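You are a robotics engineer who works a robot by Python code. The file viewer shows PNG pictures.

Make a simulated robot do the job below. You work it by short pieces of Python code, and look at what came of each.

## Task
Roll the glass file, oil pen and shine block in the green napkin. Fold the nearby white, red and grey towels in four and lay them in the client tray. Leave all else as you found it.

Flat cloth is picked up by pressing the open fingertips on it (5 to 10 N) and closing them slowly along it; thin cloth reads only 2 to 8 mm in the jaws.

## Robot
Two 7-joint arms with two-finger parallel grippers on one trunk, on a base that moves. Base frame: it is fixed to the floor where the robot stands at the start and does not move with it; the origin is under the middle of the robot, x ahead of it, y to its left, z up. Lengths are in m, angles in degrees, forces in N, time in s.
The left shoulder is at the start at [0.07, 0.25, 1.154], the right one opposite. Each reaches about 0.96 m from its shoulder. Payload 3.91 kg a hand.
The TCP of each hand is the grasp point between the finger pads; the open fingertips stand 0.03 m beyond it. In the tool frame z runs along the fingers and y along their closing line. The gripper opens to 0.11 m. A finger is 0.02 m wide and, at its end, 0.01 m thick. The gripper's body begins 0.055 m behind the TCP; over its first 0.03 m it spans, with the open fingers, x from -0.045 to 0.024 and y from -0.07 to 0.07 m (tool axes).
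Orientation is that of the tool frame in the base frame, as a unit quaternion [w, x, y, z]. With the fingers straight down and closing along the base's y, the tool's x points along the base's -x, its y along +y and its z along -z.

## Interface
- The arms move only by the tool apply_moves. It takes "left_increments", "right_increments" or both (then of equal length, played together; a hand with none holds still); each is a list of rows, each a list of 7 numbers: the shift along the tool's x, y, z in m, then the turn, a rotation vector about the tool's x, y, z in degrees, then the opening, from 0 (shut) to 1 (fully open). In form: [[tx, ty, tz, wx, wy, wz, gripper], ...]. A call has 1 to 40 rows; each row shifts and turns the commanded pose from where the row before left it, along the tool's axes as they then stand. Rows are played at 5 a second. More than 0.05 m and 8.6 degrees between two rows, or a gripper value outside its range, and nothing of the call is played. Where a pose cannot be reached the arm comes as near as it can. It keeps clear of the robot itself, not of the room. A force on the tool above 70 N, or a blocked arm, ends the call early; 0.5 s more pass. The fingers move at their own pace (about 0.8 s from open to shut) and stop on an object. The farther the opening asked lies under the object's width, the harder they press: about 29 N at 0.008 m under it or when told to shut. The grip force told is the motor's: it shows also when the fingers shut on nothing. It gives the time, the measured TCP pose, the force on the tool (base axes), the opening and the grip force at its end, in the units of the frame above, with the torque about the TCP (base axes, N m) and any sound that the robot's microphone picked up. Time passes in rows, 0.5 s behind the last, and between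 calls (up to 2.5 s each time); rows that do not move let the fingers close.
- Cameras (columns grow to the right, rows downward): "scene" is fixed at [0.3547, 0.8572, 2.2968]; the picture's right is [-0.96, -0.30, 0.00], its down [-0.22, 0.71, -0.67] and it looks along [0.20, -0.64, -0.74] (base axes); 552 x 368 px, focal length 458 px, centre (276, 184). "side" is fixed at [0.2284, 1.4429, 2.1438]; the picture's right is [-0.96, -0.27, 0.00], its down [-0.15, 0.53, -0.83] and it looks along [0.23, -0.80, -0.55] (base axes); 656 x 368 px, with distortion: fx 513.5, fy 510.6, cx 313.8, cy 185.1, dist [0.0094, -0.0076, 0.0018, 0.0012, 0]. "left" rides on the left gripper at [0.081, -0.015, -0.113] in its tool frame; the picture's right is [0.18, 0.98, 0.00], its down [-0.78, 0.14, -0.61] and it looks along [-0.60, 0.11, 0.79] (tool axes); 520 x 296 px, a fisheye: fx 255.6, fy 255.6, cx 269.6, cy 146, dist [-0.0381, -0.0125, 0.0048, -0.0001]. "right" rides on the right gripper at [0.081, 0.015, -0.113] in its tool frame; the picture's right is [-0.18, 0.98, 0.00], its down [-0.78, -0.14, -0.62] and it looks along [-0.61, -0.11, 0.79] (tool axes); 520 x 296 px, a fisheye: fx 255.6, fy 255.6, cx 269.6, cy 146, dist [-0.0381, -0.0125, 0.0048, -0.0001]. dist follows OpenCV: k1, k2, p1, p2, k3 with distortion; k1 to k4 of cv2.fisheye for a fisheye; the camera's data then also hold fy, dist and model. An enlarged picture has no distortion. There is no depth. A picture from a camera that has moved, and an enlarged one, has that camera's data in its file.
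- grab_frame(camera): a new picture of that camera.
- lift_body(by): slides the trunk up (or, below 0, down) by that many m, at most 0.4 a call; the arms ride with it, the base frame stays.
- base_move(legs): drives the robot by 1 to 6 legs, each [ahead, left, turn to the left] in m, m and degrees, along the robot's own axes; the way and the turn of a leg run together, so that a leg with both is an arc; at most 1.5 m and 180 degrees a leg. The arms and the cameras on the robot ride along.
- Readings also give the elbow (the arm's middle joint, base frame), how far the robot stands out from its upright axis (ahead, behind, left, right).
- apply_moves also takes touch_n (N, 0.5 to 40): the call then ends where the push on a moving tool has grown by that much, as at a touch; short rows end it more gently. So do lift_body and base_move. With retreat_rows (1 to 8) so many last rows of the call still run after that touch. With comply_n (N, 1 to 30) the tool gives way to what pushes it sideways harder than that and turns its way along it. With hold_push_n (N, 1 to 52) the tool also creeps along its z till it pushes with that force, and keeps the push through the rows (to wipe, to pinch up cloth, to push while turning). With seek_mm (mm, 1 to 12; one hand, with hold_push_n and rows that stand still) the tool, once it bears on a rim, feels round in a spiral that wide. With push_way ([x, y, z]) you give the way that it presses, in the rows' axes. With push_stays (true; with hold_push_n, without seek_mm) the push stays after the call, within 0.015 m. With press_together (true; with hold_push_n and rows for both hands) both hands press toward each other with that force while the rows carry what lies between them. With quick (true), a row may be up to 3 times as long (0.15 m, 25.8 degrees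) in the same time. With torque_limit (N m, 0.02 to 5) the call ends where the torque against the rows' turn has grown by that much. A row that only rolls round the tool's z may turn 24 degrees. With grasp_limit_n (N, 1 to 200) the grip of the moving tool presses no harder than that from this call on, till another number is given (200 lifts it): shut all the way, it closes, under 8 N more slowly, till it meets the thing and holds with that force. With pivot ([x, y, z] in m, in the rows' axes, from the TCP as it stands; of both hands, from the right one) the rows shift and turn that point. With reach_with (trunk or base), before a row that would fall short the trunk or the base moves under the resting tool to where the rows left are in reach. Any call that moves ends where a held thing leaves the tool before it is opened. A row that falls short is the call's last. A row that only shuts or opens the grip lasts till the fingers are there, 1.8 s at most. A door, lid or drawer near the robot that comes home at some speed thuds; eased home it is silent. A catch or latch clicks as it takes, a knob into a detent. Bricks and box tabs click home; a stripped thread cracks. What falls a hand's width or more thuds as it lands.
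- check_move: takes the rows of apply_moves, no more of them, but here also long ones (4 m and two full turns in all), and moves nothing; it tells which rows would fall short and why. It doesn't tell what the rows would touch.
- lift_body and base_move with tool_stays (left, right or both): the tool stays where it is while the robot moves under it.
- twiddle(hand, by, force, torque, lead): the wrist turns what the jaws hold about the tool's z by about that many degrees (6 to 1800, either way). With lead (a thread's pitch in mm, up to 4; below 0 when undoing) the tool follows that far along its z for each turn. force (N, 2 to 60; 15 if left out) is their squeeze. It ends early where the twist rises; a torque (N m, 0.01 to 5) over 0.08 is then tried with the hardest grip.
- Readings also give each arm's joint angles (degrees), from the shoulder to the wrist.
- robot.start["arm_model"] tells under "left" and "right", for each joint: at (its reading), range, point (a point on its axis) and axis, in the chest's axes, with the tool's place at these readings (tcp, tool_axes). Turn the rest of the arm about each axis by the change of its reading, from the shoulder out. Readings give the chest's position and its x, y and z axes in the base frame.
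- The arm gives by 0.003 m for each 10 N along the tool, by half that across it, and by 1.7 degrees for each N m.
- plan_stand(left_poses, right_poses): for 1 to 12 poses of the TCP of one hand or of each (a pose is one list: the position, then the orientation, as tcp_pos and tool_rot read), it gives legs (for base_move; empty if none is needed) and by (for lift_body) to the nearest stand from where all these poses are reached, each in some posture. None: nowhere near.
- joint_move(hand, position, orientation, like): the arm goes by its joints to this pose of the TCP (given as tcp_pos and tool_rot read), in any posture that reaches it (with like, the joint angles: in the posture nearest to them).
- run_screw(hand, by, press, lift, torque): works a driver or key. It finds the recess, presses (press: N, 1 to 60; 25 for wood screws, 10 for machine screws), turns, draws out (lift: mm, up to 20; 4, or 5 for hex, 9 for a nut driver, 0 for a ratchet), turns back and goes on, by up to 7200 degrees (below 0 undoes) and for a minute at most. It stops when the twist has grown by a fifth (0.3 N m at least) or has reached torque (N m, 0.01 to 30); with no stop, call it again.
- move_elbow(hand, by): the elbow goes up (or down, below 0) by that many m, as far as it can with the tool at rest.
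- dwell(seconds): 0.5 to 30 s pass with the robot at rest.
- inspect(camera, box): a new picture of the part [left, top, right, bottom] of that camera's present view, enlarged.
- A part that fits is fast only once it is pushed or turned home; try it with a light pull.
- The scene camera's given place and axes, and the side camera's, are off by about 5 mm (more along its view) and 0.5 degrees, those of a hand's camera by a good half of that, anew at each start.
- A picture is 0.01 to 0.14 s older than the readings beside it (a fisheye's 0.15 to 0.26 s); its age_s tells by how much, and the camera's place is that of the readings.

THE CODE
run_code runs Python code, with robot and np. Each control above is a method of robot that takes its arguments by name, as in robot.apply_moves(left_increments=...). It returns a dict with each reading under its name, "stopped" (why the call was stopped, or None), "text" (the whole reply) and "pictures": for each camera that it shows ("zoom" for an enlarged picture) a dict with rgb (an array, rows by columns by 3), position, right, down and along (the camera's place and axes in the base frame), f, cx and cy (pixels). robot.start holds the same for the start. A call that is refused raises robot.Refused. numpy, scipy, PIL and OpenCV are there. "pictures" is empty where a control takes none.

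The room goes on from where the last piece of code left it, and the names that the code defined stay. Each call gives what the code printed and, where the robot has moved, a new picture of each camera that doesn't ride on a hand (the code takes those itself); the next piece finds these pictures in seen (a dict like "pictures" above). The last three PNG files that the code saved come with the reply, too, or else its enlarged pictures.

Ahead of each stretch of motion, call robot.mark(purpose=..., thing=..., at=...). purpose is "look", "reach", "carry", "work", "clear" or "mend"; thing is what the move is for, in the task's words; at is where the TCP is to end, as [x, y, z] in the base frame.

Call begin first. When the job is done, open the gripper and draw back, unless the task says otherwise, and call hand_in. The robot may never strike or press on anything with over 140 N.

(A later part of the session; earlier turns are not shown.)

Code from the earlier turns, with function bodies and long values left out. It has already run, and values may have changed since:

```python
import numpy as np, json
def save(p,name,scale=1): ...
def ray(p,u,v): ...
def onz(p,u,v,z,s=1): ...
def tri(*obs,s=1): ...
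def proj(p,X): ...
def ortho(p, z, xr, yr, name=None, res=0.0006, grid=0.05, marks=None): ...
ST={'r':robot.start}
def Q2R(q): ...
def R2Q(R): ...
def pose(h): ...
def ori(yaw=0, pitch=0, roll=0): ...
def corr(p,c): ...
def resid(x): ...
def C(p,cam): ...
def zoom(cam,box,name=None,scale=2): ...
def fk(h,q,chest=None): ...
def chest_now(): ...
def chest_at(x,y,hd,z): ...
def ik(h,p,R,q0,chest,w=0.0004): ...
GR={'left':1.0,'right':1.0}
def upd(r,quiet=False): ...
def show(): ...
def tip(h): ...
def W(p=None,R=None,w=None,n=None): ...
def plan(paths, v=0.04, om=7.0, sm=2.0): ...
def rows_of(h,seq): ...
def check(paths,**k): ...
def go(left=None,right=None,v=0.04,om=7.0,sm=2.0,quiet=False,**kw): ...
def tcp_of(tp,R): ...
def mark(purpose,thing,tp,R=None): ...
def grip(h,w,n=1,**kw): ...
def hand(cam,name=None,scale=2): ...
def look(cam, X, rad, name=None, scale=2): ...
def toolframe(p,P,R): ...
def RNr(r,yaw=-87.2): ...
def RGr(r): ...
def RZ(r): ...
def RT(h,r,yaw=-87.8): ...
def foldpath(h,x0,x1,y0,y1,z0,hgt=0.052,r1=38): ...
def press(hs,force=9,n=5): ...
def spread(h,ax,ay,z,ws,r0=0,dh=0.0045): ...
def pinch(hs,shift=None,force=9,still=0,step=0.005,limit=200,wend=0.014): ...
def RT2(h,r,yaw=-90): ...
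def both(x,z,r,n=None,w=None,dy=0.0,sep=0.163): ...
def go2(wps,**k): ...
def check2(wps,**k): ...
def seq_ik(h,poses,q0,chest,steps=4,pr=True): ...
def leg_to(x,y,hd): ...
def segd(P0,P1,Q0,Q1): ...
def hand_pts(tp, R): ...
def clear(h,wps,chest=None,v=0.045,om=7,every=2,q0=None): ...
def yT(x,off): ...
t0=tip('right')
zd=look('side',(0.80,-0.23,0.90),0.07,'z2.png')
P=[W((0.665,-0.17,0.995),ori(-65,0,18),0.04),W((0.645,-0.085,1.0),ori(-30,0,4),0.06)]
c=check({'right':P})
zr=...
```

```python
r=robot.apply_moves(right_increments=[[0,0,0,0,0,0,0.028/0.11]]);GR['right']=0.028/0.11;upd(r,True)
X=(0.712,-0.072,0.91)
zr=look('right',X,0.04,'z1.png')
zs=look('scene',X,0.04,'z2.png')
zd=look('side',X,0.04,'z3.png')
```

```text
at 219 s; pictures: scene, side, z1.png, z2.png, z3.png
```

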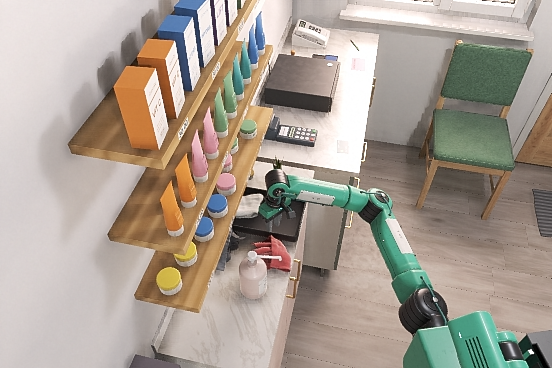

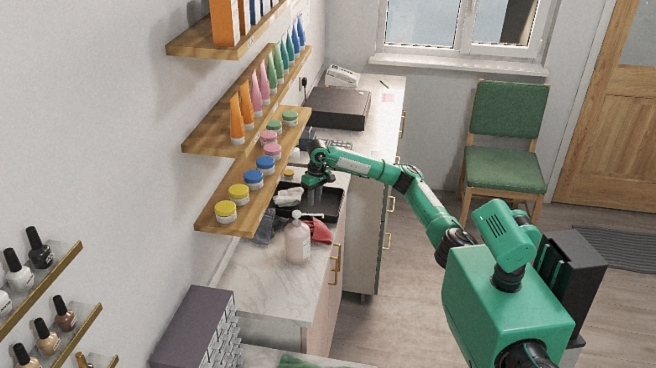

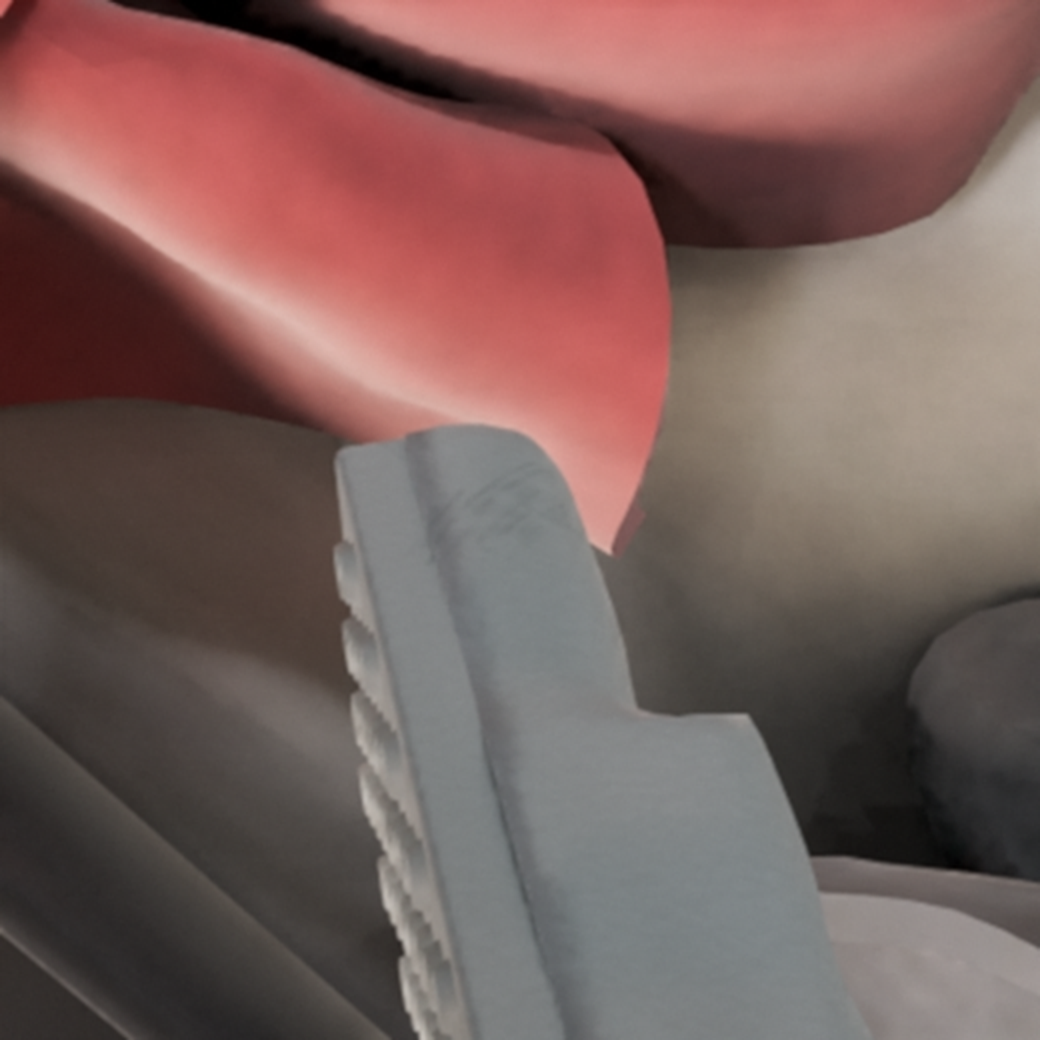

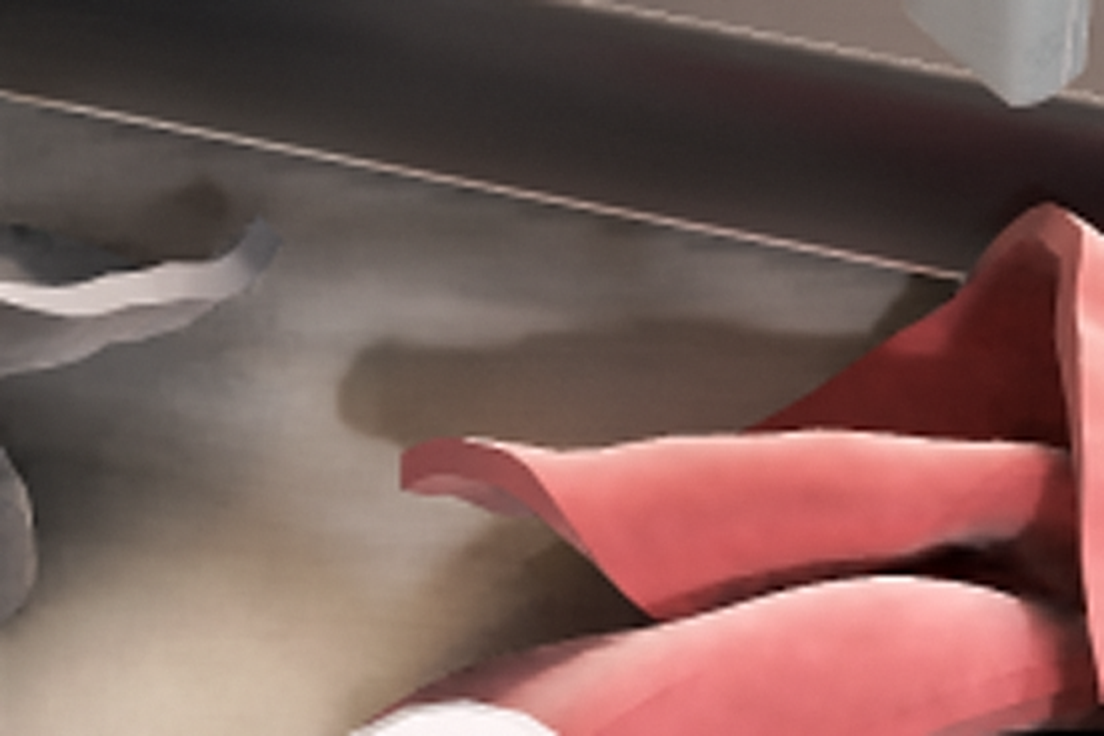

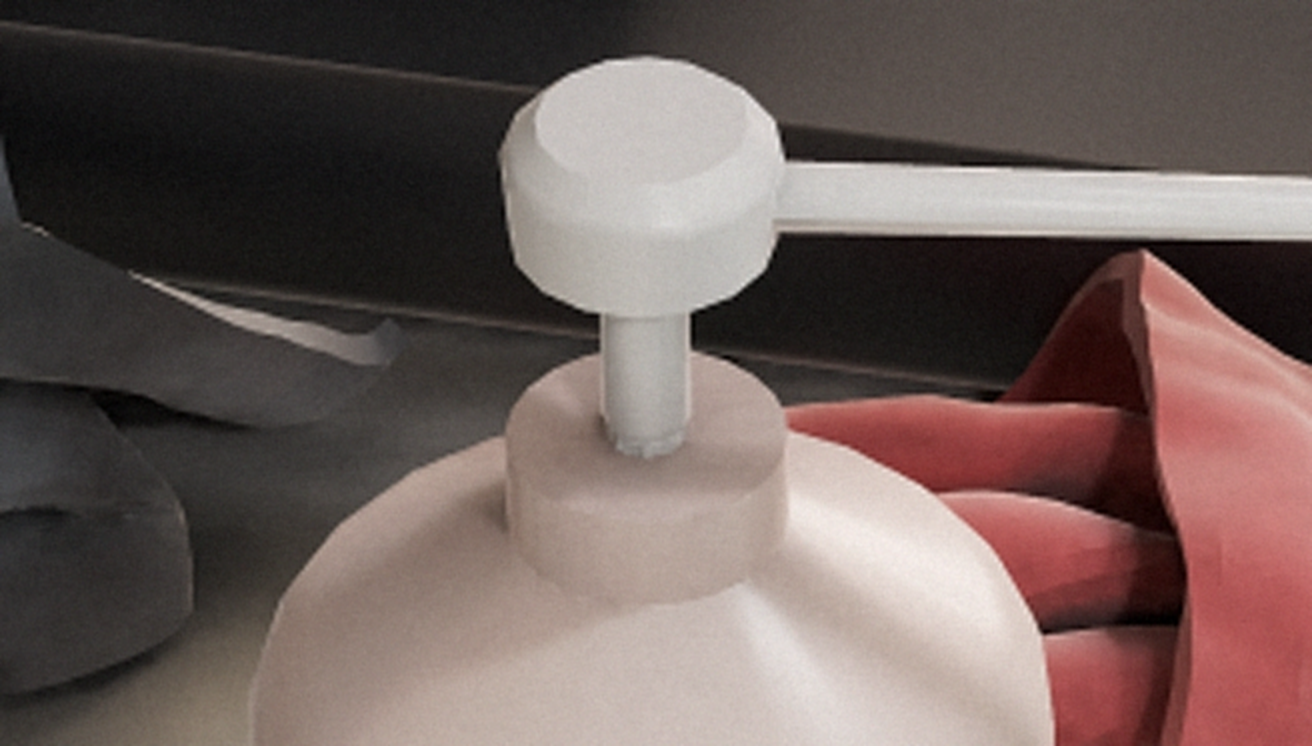

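```python
p,R=pose('right');t=tip('right');w=ST['r']['right_gripper_width']
for sy in (1,-1):
    for sx in (1,-1):
        X=t+R.apply([sx*0.008,sy*(w/2+0.005),0]);print(sy,sx,X,proj(zs,X)[0]*2)
print('tip',tri((zr,614,553),(zs,402,458),s=2))
def match(pa,curve_a,pb,curve_b,n=60):
    def dense(c):
        c=np.array(c,float);s=np.r_[0,np.cumsum(np.linalg.norm(np.diff(c,axis=0),axis=1))];t=np.linspace(0,s[-1],n);return np.c_[np.interp(t,s,c[:,0]),np.interp(t,s,c[:,1])]
    B=dense(curve_b);out=[]
    for a in curve_a:
        rs=[tri((pa,*a),(pb,*b),s=2) for b in B];k=int(np.argmin([r[1][0] for r in rs]));print(a,B[k].round(0),rs[k]);out.append(rs[k][0])
    return out
match(zr,[(640,470),(665,380),(670,310),(660,230),(640,180),(610,140)],zs,[(402,458),(460,437),(510,452),(550,500),(600,560),(655,618)])
print('peak')
zr2=look('right',(0.665,-0.085,0.905),0.05,'z1.png')
```

```text
1 1 [ 0.6476 -0.0655  1.001 ] [1080.6219   86.7862]
1 -1 [ 0.6615 -0.0735  1.0011] [982.39     0.8782]
-1 1 [ 0.6287 -0.0983  0.9985] [1331.2195  -86.0211]
-1 -1 [ 0.6425 -0.1063  0.9985] [1232.9468 -170.0763]
tip (array([ 0.7304, -0.0668,  0.893 ]), [0.0016, 0.0016])
(640, 470) [524. 469.] (array([ 0.7128, -0.0585,  0.9113]), [0.0002, 0.0002])
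(665, 380) [560. 513.] (array([ 0.7064, -0.0527,  0.9133]), [0.0002, 0.0002])
(670, 310) [589. 547.] (array([ 0.7017, -0.0493,  0.9131]), [0.0001, 0.0001])
(660, 230) [628. 589.] (array([ 0.6964, -0.0464,  0.9113]), [0.0001, 0.0001])
(640, 180) [651. 614.] (array([ 0.6933, -0.0455,  0.9089]), [0.0, 0.0])
(610, 140) [655. 618.] (array([ 0.692 , -0.0461,  0.906 ]), [0.0015, 0.0015])
peak
at 219 s; pictures: z1.png
```

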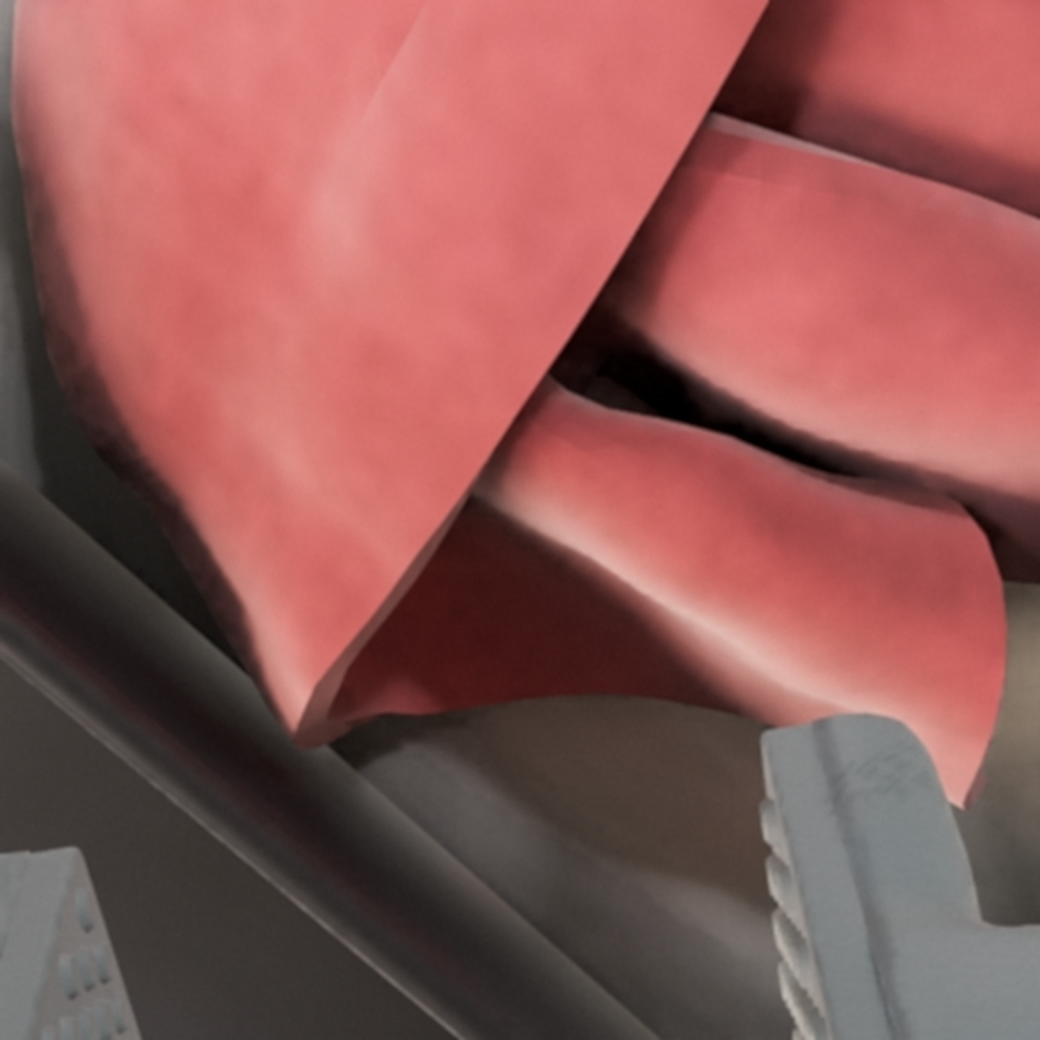

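```python
Rg=ori(-17,10,0)
P=[W((0.675,-0.073,0.965),ori(-22,9,1),0.024),W((0.708,-0.063,0.932),Rg,0.022)]
clear('right',P+[W((0.714,-0.063,0.89))],every=1);c=check({'right':P+[W((0.714,-0.063,0.89))]})
if 'every row' in c['text']:
    mark('reach','red towel',(0.714,-0.063,0.891),Rg)
    r=go(right=P,v=0.025)
    X=(0.714,-0.063,0.905)
    zr3=look('right',X,0.04,'z1.png')
    zs3=look('scene',X,0.045,'z2.png')
```

```text
end q [  98.   84.  -93.   87.  -97.   88. -135.] joint margin 7.0
   nozzle (np.float64(0.054), 'hand', 2, array([ 0.328, -0.216,  1.075]))
   lotion (np.float64(0.048), 'hand', 5, array([ 0.343, -0.207,  1.072]))
   shelf (np.float64(0.02), 'fore', 3, array([ 0.337, -0.21 ,  1.075]))
   plant (np.float64(0.21), 'hand', 0, array([ 0.319, -0.221,  1.076]))
6 rows: every row is in reach
t 220.3 stopped None base [-0.049, 0.3225, 24.9] chest z 1.0651
left tip [0.203  0.911  0.9261] z [ 0.39 -0.55 -0.74] y [0.82 0.57 0.01] F [0.2, -0.1, -0.1] w 0.0907 gf 0.0 q [79.3, 90.5, -75.6, 106.1, 129.6, -75.5, -68.4] elb [-0.2459, 0.95, 1.0668]
right tip [ 0.7081 -0.0622  0.9315] z [ 0.16 -0.05 -0.99] y [0.29 0.96 0.  ] F [0.0, 0.1, -0.1] w 0.022 gf 0.1 q [104.8, 84.4, -93.8, 87.4, -95.9, 93.9, -135.9] elb [0.3402, -0.2072, 1.079]
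  > right joints allow a turn about the tool's z of: [300.0, -30.0]
at 220 s; pictures: scene, side, z1.png, z2.png
```

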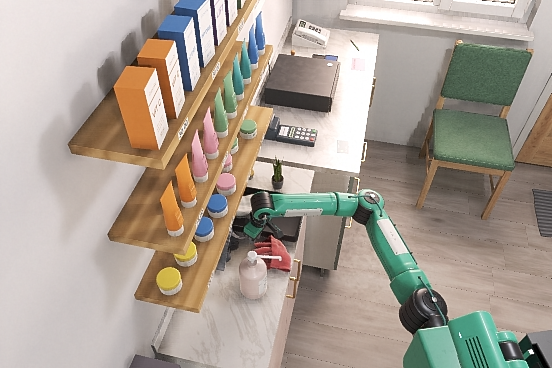

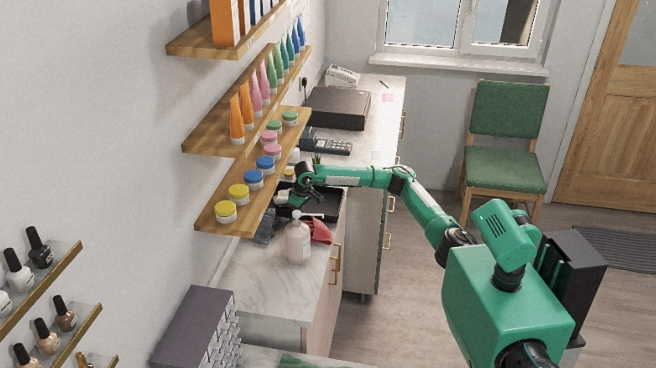

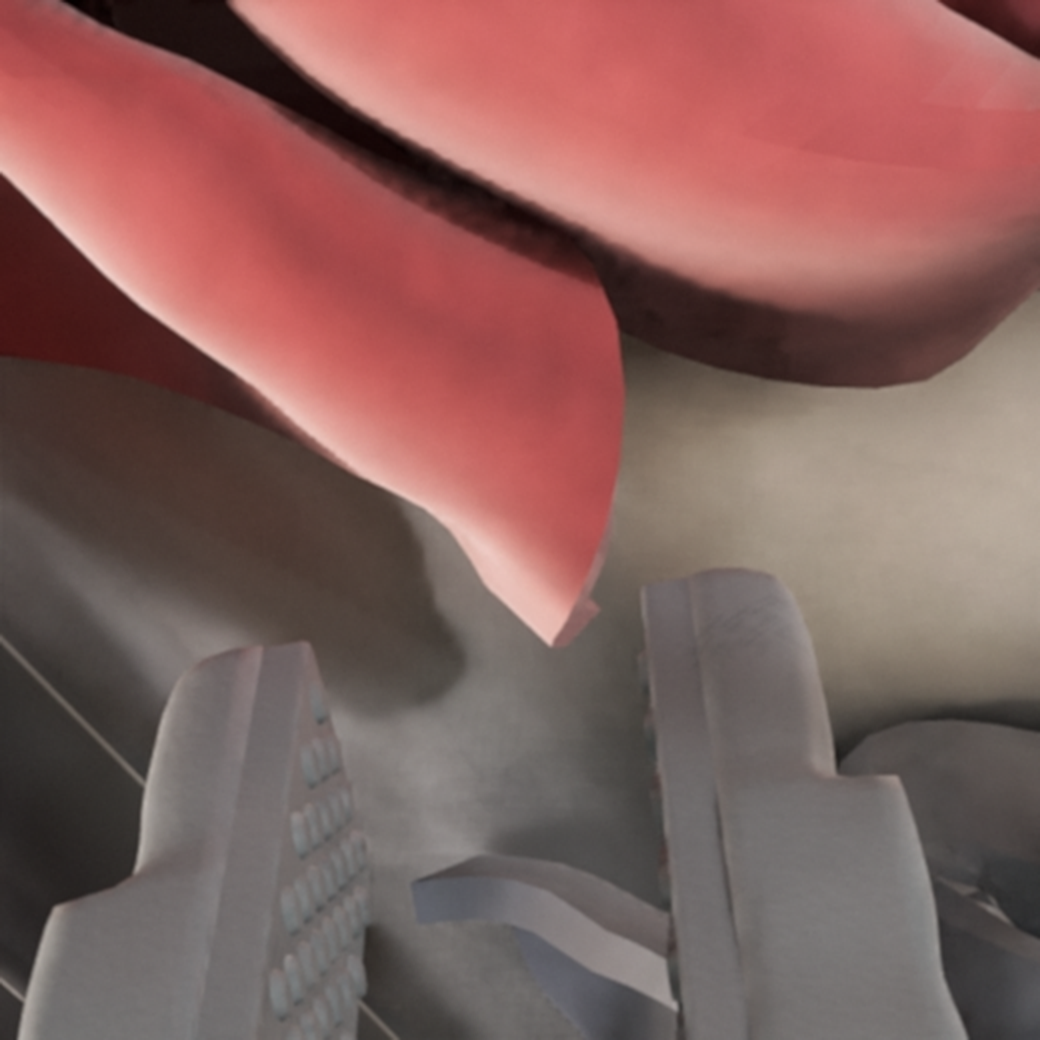

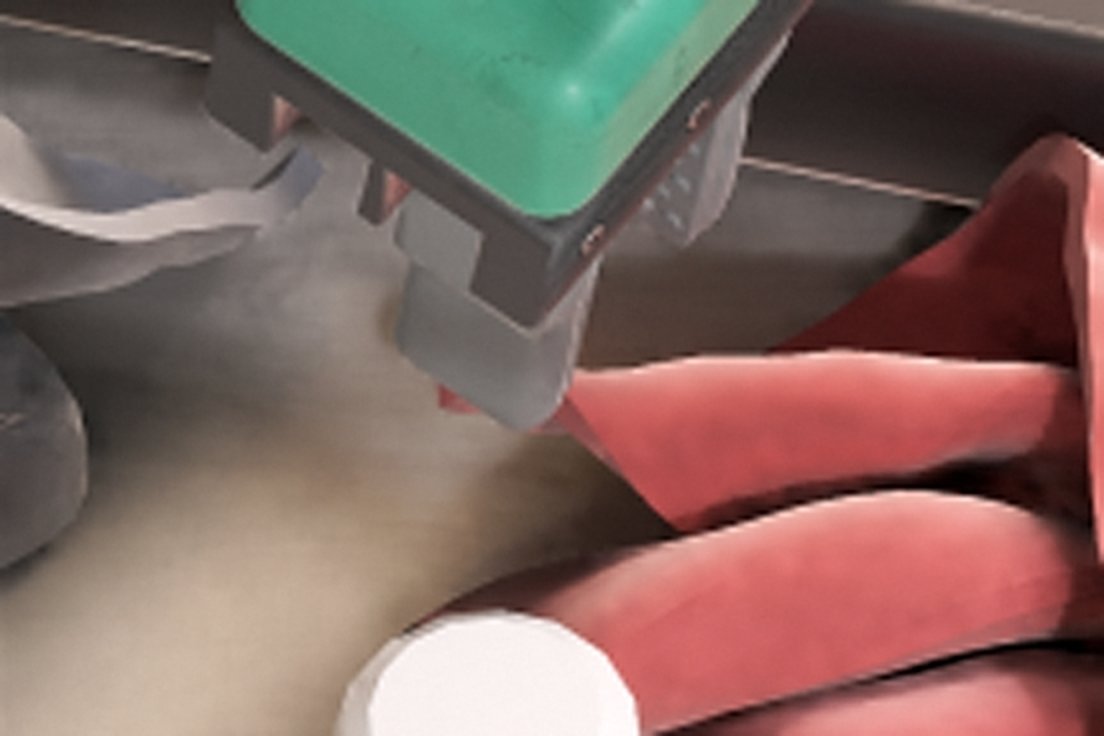

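```python
p,R=pose('right');t=tip('right');w=ST['r']['right_gripper_width']
for sy in (1,-1):
    for sx in (1,-1):
        X=t+R.apply([sx*0.009,sy*(w/2),0]);print(sy,sx,X,proj(zs3,X)[0]*2,proj(zr3,X)[0]*2)
print('tip hh',tri((zr,614,553),(zr3,553,646),s=2))
print('tip hs',tri((zs3,440,390),(zr3,553,646),s=2))
print('all',tri((zr,614,553),(zs3,440,390),(zr3,553,646),s=2))
for zz in (0.895,0.905,0.912):
    print(zz,[ (R.inv().apply(onz(zr3,u,v,zz,2)-t)).round(4).tolist() for u,v in ((553,646),(612,520),(625,400),(600,280),(430,510),(330,455))])
print('2nd pleat',[R.inv().apply(onz(zr3,u,v,0.886,2)-t).round(4).tolist() for u,v in ((625,335),(750,378),(880,387))])
print('counter?',tri((zr2,225,752),(zr3,100,740),s=2))
```

```text
1 1 [ 0.7028 -0.0491  0.93  ] [605.1076 379.2521] [637.8496 581.5202]
1 -1 [ 0.7197 -0.0543  0.9331] [482.5002 295.5606] [672.6211 798.4867]
-1 1 [ 0.6964 -0.0702  0.93  ] [712.4419 253.2691] [328.4612 632.1796]
-1 -1 [ 0.7134 -0.0753  0.933 ] [590.4609 170.5307] [382.5542 842.8142]
tip hh (array([ 0.7215, -0.0643,  0.906 ]), [0.0007, 0.0007])
tip hs (array([ 0.7318, -0.0678,  0.8919]), [0.0007, 0.0007])
all (array([ 0.7307, -0.0669,  0.8925]), [0.0017, 0.0005, 0.0015])
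0.895 [[-0.0163, 0.0014, 0.0399], [-0.004, 0.0086, 0.0378], [0.0072, 0.0113, 0.0358], [0.0181, 0.0108, 0.034], [-0.0, -0.0066, 0.0371], [0.0069, -0.0137, 0.0359]]
0.905 [[-0.0103, 0.0022, 0.0287], [0.0012, 0.009, 0.0267], [0.0118, 0.0115, 0.0249], [0.022, 0.0111, 0.0231], [0.005, -0.0053, 0.0261], [0.0115, -0.0119, 0.0249]]
0.912 [[-0.0061, 0.0028, 0.0209], [0.0049, 0.0092, 0.019], [0.015, 0.0117, 0.0173], [0.0248, 0.0113, 0.0156], [0.0085, -0.0043, 0.0184], [0.0147, -0.0107, 0.0173]]
2nd pleat [[0.0093, 0.012, 0.0446], [0.0032, 0.022, 0.0457], [0.0001, 0.033, 0.0462]]
counter? (array([ 0.6384, -0.0699,  1.0007]), [0.0229, 0.0229])
at 220 s; pictures: none, as the robot has not moved
```

```python
tg=t+R.apply([-0.0015,0.001,0.039]);print(tg)
r=go(right=[W(t+R.apply([-0.002,0.001,0.015]),None,0.026,1.5),W(tg,n=2)],sm=1,quiet=True)
zr4=look('right',(0.712,-0.063,0.903),0.04,'z1.png')
r=grip('right',0.0)
zr5=look('right',(0.712,-0.063,0.903),0.04,'z2.png')
zs3=look('scene',(0.712,-0.063,0.903),0.045,'z3.png')
```

```text
[ 0.7161 -0.0636  0.8933]
t 226.8 stopped None base [-0.049, 0.3225, 24.9] chest z 1.0651
left tip [0.2031 0.911  0.9261] z [ 0.39 -0.55 -0.74] y [0.82 0.57 0.01] F [0.2, -0.1, 0.0] w 0.0907 gf 0.1 q [79.3, 90.5, -75.6, 106.1, 129.6, -75.5, -68.4] elb [-0.2459, 0.95, 1.0668]
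right tip [ 0.7159 -0.0641  0.894 ] z [ 0.17 -0.05 -0.98] y [0.29 0.96 0.  ] F [0.0, 0.0, 0.0] w 0.0036 gf 5.4 q [100.9, 84.5, -95.1, 86.8, -96.1, 88.4, -136.0] elb [0.3409, -0.2062, 1.075]
  > right joints allow a turn about the tool's z of: [300.0, -30.0]
at 227 s; pictures: scene, side, z1.png, z2.png, z3.png
```

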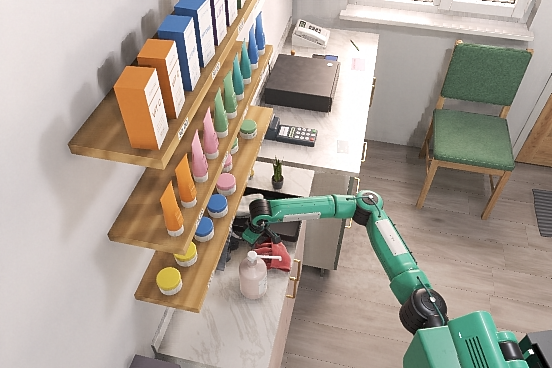

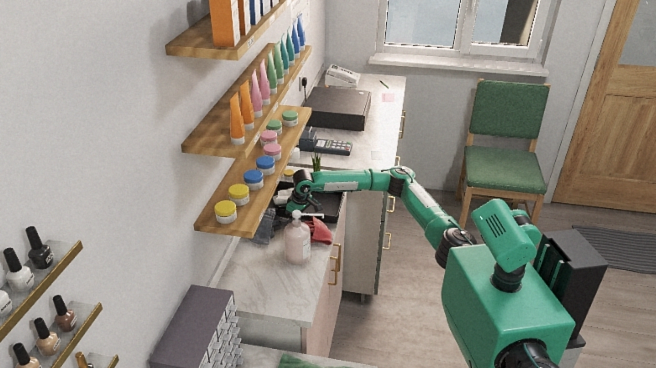

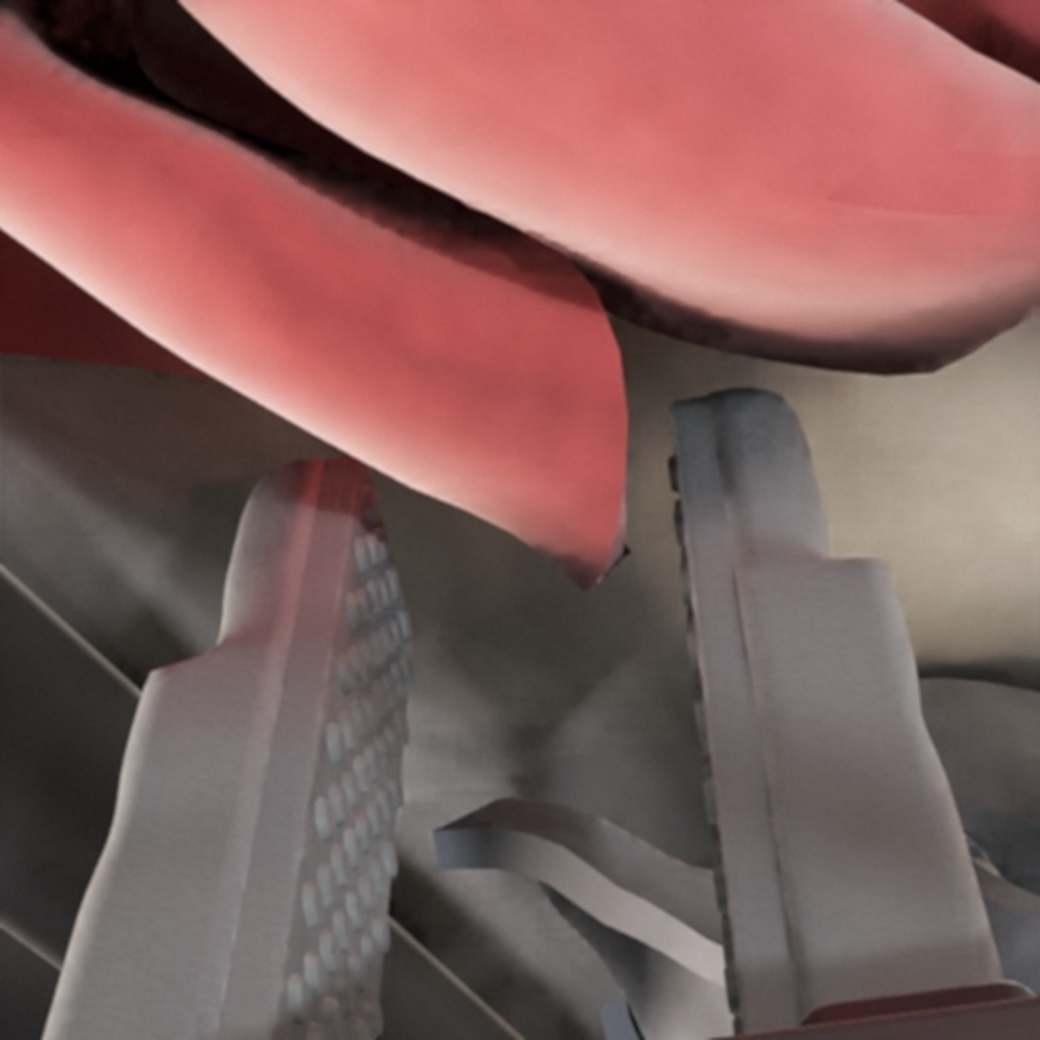

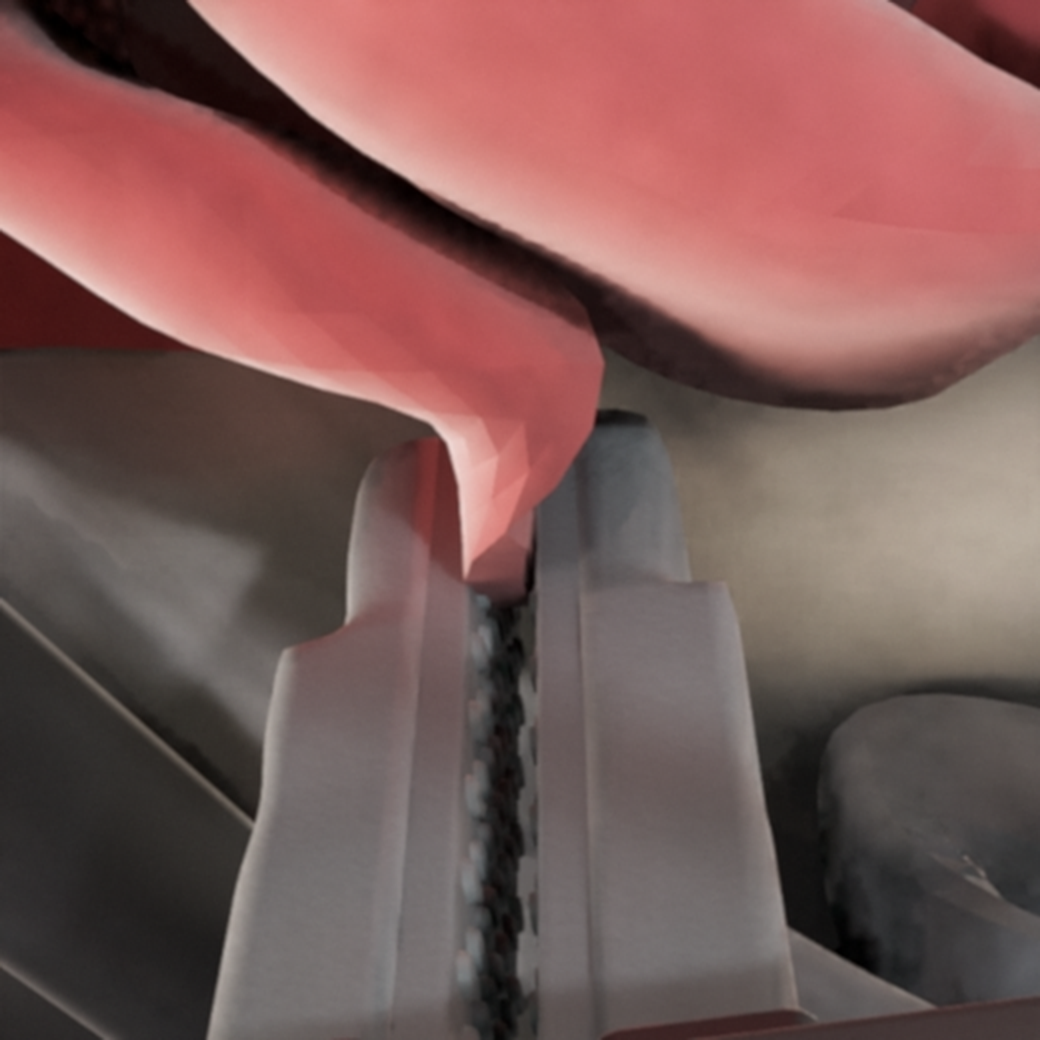

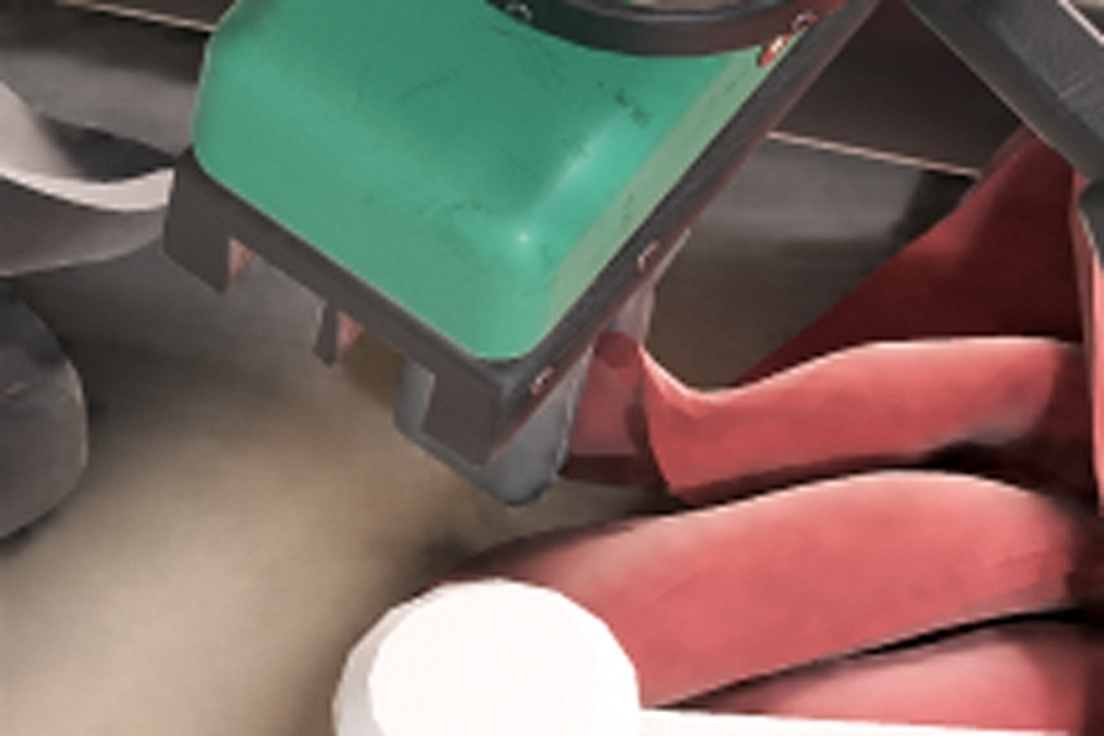

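```python
P=[W((0.695,-0.07,0.94),ori(-18,14,0)),W((0.645,-0.085,1.04),ori(-20,24,4)),W((0.585,-0.09,1.14),ori(-22,34,10)),W((0.50,-0.05,1.19),ori(-30,28,22)),W((0.45,0.10,1.19),ori(-50,8,28)),W((0.45,0.25,1.18),ori(-80,-8,22))]
clear('right',P,every=1,v=0.035);c=check({'right':P},v=0.035)
qq=seq_ik('right',[(str(i),w['p'],w['R']) for i,w in enumerate(P)],ST['r']['right_joint angles'],chest_now())
```

```text
end q [ 10. 140.  25. 121. -44.  69. -33.] joint margin 0.0
   nozzle (np.float64(0.052), 'hand', 2, array([ 0.314, -0.224,  1.072]))
   lotion (np.float64(0.053), 'hand', 0, array([ 0.339, -0.209,  1.074]))
   shelf (np.float64(0.036), 'fore', 1, array([ 0.329, -0.216,  1.074]))
   plant (np.float64(0.225), 'hand', 2, array([ 0.314, -0.224,  1.072]))
23 rows: every row is in reach
  0          [ 104   88  -92   93  -99   93 -133] 0.0 0.0 [ 0.323 -0.219  1.073]
  1          [ 112   95  -83  104 -102  100 -131] 0.0 0.0 [ 0.28  -0.241  1.062]
  2          [ 120   97  -73  111 -101  108 -131] 0.0 0.0 [ 0.262 -0.248  1.054]
  3          [ 104   97  -44  116  -84  115 -114] 0.0 0.0 [ 0.253 -0.251  1.069]
  4          [ 36 114  12 124 -59  91 -72] 0.0 0.0 [ 0.199 -0.237  1.213]
  5          [ 11 141  24 121 -43  69 -34] 0.0 0.0 [ 0.19  -0.114  1.378]
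at 227 s; pictures: scene, side
```

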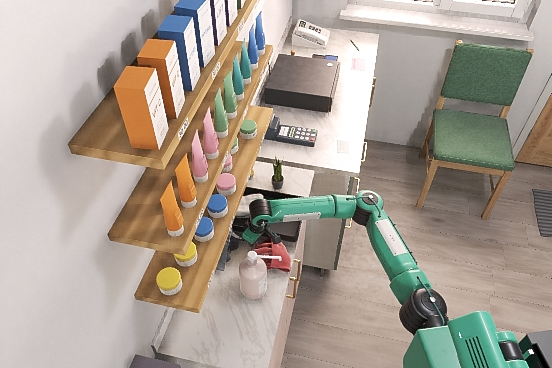

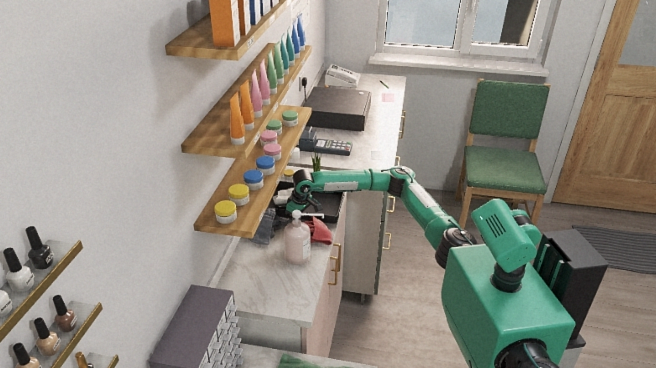

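```python
st=ST['r']['robot x, y, heading']
for cz in (1.19,):
    ch=chest_at(*st,cz);d=cz-1.065
    q=seq_ik('right',[('0',(0.695,-0.07,0.94+d),ori(-18,14,0)),('1',(0.61,-0.085,1.06+d),ori(-20,28,6)),('2',(0.50,-0.04,1.19),ori(-35,20,18)),('3',(0.45,0.10,1.18),ori(-60,0,20)),('4',(0.46,0.25,1.17),ori(-88,-12,10)),('tab1',(0.50,0.45,1.05),ori(-88,-6,10)),('tab2',(0.55,0.60,0.96),ori(-88,-6,10)),('tab3',(0.35,0.60,0.78),ori(-88,-6,42)),('tab3b',(0.50,0.60,0.78),ori(-88,-6,-35)),('tab4',(0.42,0.68,0.77),ori(0,0,0))],ST['r']['right_joint angles'],ch)
    q=seq_ik('left',[('start',tip('left')+[0,0,d],pose('left')[1]),('air',(0.46,0.32,0.98),ori(-80,75,0)),('tab1',(0.50,0.64,1.05),ori(-88,6,10)),('tab2',(0.55,0.79,0.96),ori(-88,6,10)),('tab3',(0.35,0.79,0.78),ori(-88,6,42)),('tab3b',(0.50,0.79,0.78),ori(-88,6,-35))],ST['r']['left_joint angles'],ch)
```

```text
0          [ 104   87  -92   93  -99   93 -133] 0.0 0.0 [ 0.324 -0.221  1.2  ]
  1          [ 114   98  -81  111 -102  101 -130] 0.0 0.0 [ 0.254 -0.254  1.177]
  2          [ 119  106  -76  126  -87  107 -106] 0.0 0.0 [ 0.21  -0.265  1.15 ]
  3          [118  92 -76 135 -73 105 -50] 0.0 0.0 [ 0.289 -0.24   1.196]
  4          [114  69 -81 129 -72  95  -3] 0.0 0.0 [ 0.408 -0.146  1.26 ]
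  tab1       [102  37 -93 112 -90  86   9] 0.0 0.0 [0.508 0.058 1.261]
  tab2       [ 93  16 -97  84 -96  79   3] 0.0 0.0 [0.511 0.207 1.211]
  tab3       [  78   -7 -119  100 -139   95   55] 0.0 0.0 [0.442 0.344 1.103]
  tab3b      [ 68   5 -84  46 -75  90 -31] 0.0 0.0 [0.465 0.263 1.043]
  tab4       [  74   -3  -99   67 -102   77  -82] 0.0 0.0 [0.449 0.322 1.08 ]
  start      [ 79  90 -76 105 130 -76 -69] 0.0 0.0 [-0.243  0.947  1.193]
  air        [ 64  17 -82  97 121 -32 -58] 0.0 0.0 [0.186 0.814 1.026]
  tab1       [ 105   27 -100   92  102  -75  -49] 0.0 0.0 [0.159 0.875 1.284]
  tab2       [  95   30 -102   72  100  -71  -72] 0.0 0.0 [0.153 0.893 1.221]
  tab3       [ 62  65 -99 116  27 -32 -28] 0.0 0.0 [-0.089  0.967  1.101]
  tab3b      [  73   -4  -98    6   92 -106 -105] 0.0099 2.6 [0.273 0.697 1.074]
at 227 s; pictures: none, as the robot has not moved
```

```python
mark('carry','red towel',(0.61,-0.085,1.18),ori(-20,28,6))
r=go(right=[W((0.695,-0.07,0.94),ori(-18,14,0)),W((0.61,-0.085,1.06),ori(-20,28,6))],v=0.03,quiet=True)
print(r['stopped'],r['right_gripper_width'],r['right_gripper_force'])
if not r['stopped'] and r['right_gripper_width']>0.001:
    r=robot.lift_body(by=0.125);upd(r)
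X=tip('right')+[0,0,-0.14]
zs=look('scene',X,0.17,'z1.png');zd=look('side',X,0.17,'z2.png');pr_=hand('right','r.png')
```

```text
None 0.0035 5.1
t 231.2 stopped None base [-0.049, 0.3225, 24.9] chest z 1.189
left tip [0.2034 0.9116 1.0503] z [ 0.39 -0.55 -0.74] y [0.82 0.57 0.01] F [-0.1, 0.1, 0.2] w 0.0907 gf 0.1 q [79.4, 90.4, -75.7, 106.0, 129.6, -75.6, -68.4] elb [-0.2451, 0.951, 1.1909]
right tip [ 0.6103 -0.0839  1.1847] z [ 0.47 -0.07 -0.88] y [0.3  0.95 0.09] F [0.0, 0.2, -0.1] w 0.0035 gf 5.1 q [116.7, 98.9, -82.1, 110.6, -101.8, 102.3, -130.7] elb [0.2542, -0.2492, 1.173]
at 233 s; pictures: scene, side, z1.png, z2.png, r.png
```

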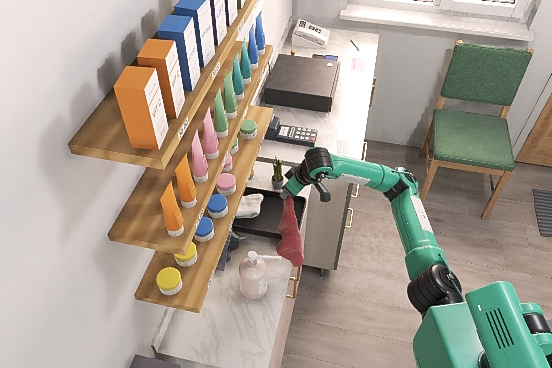

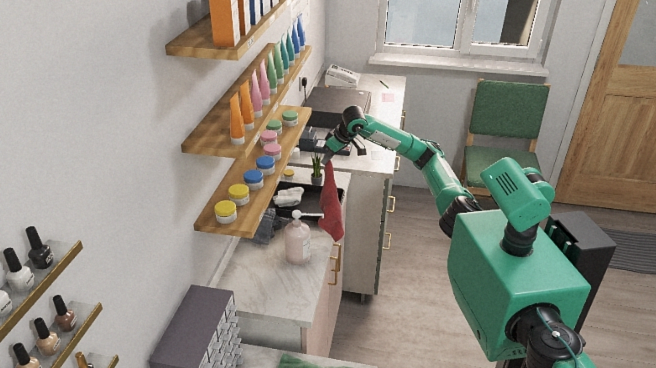

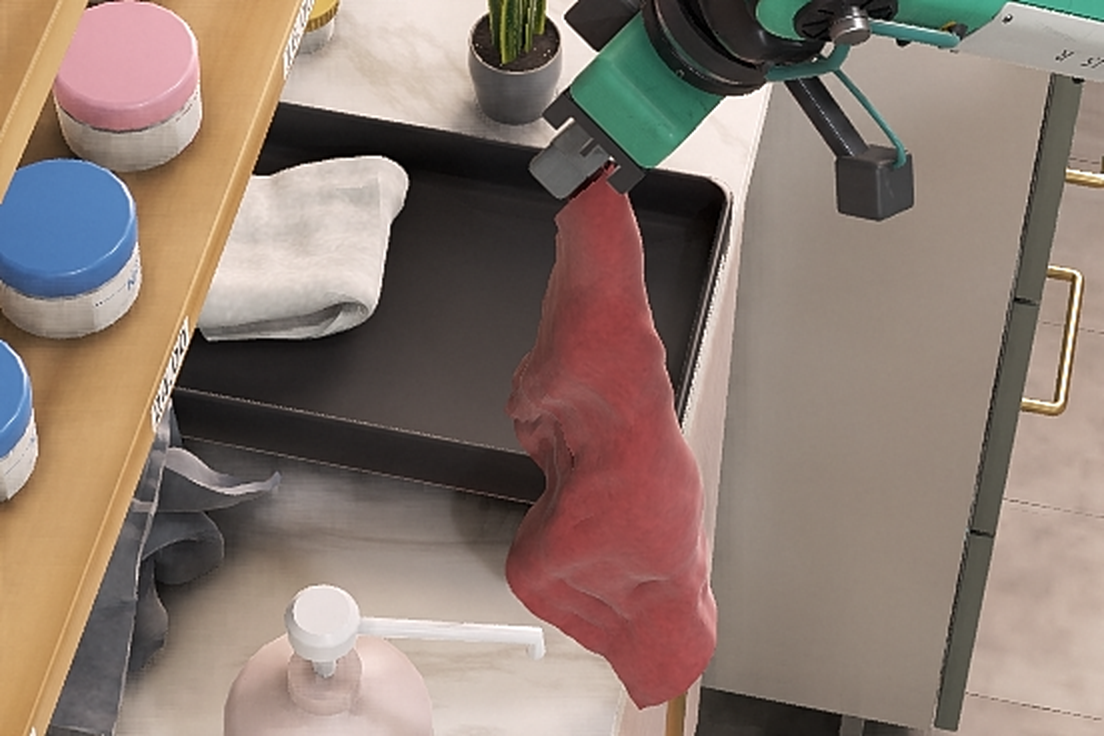

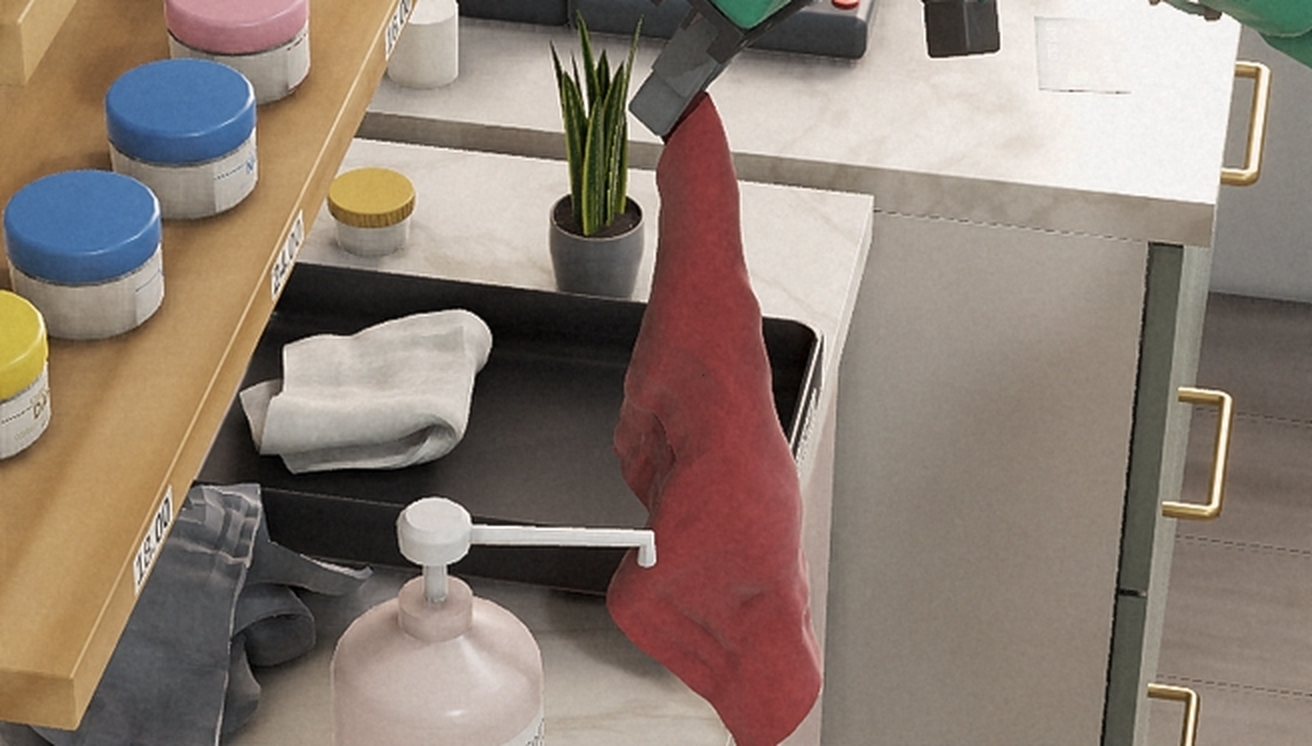

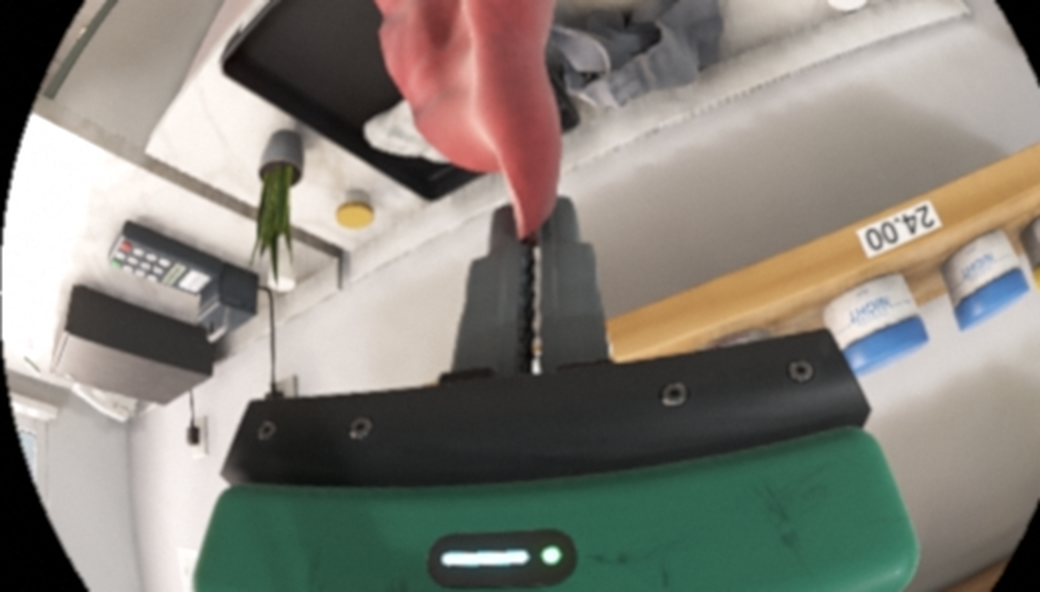

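```python
zr=zoom('right',[150,0,330,130],'z1.png')
zr=zoom('right',[130,0,350,20],'z2.png')
```

```text
at 235 s; pictures: z1.png, z2.png
```

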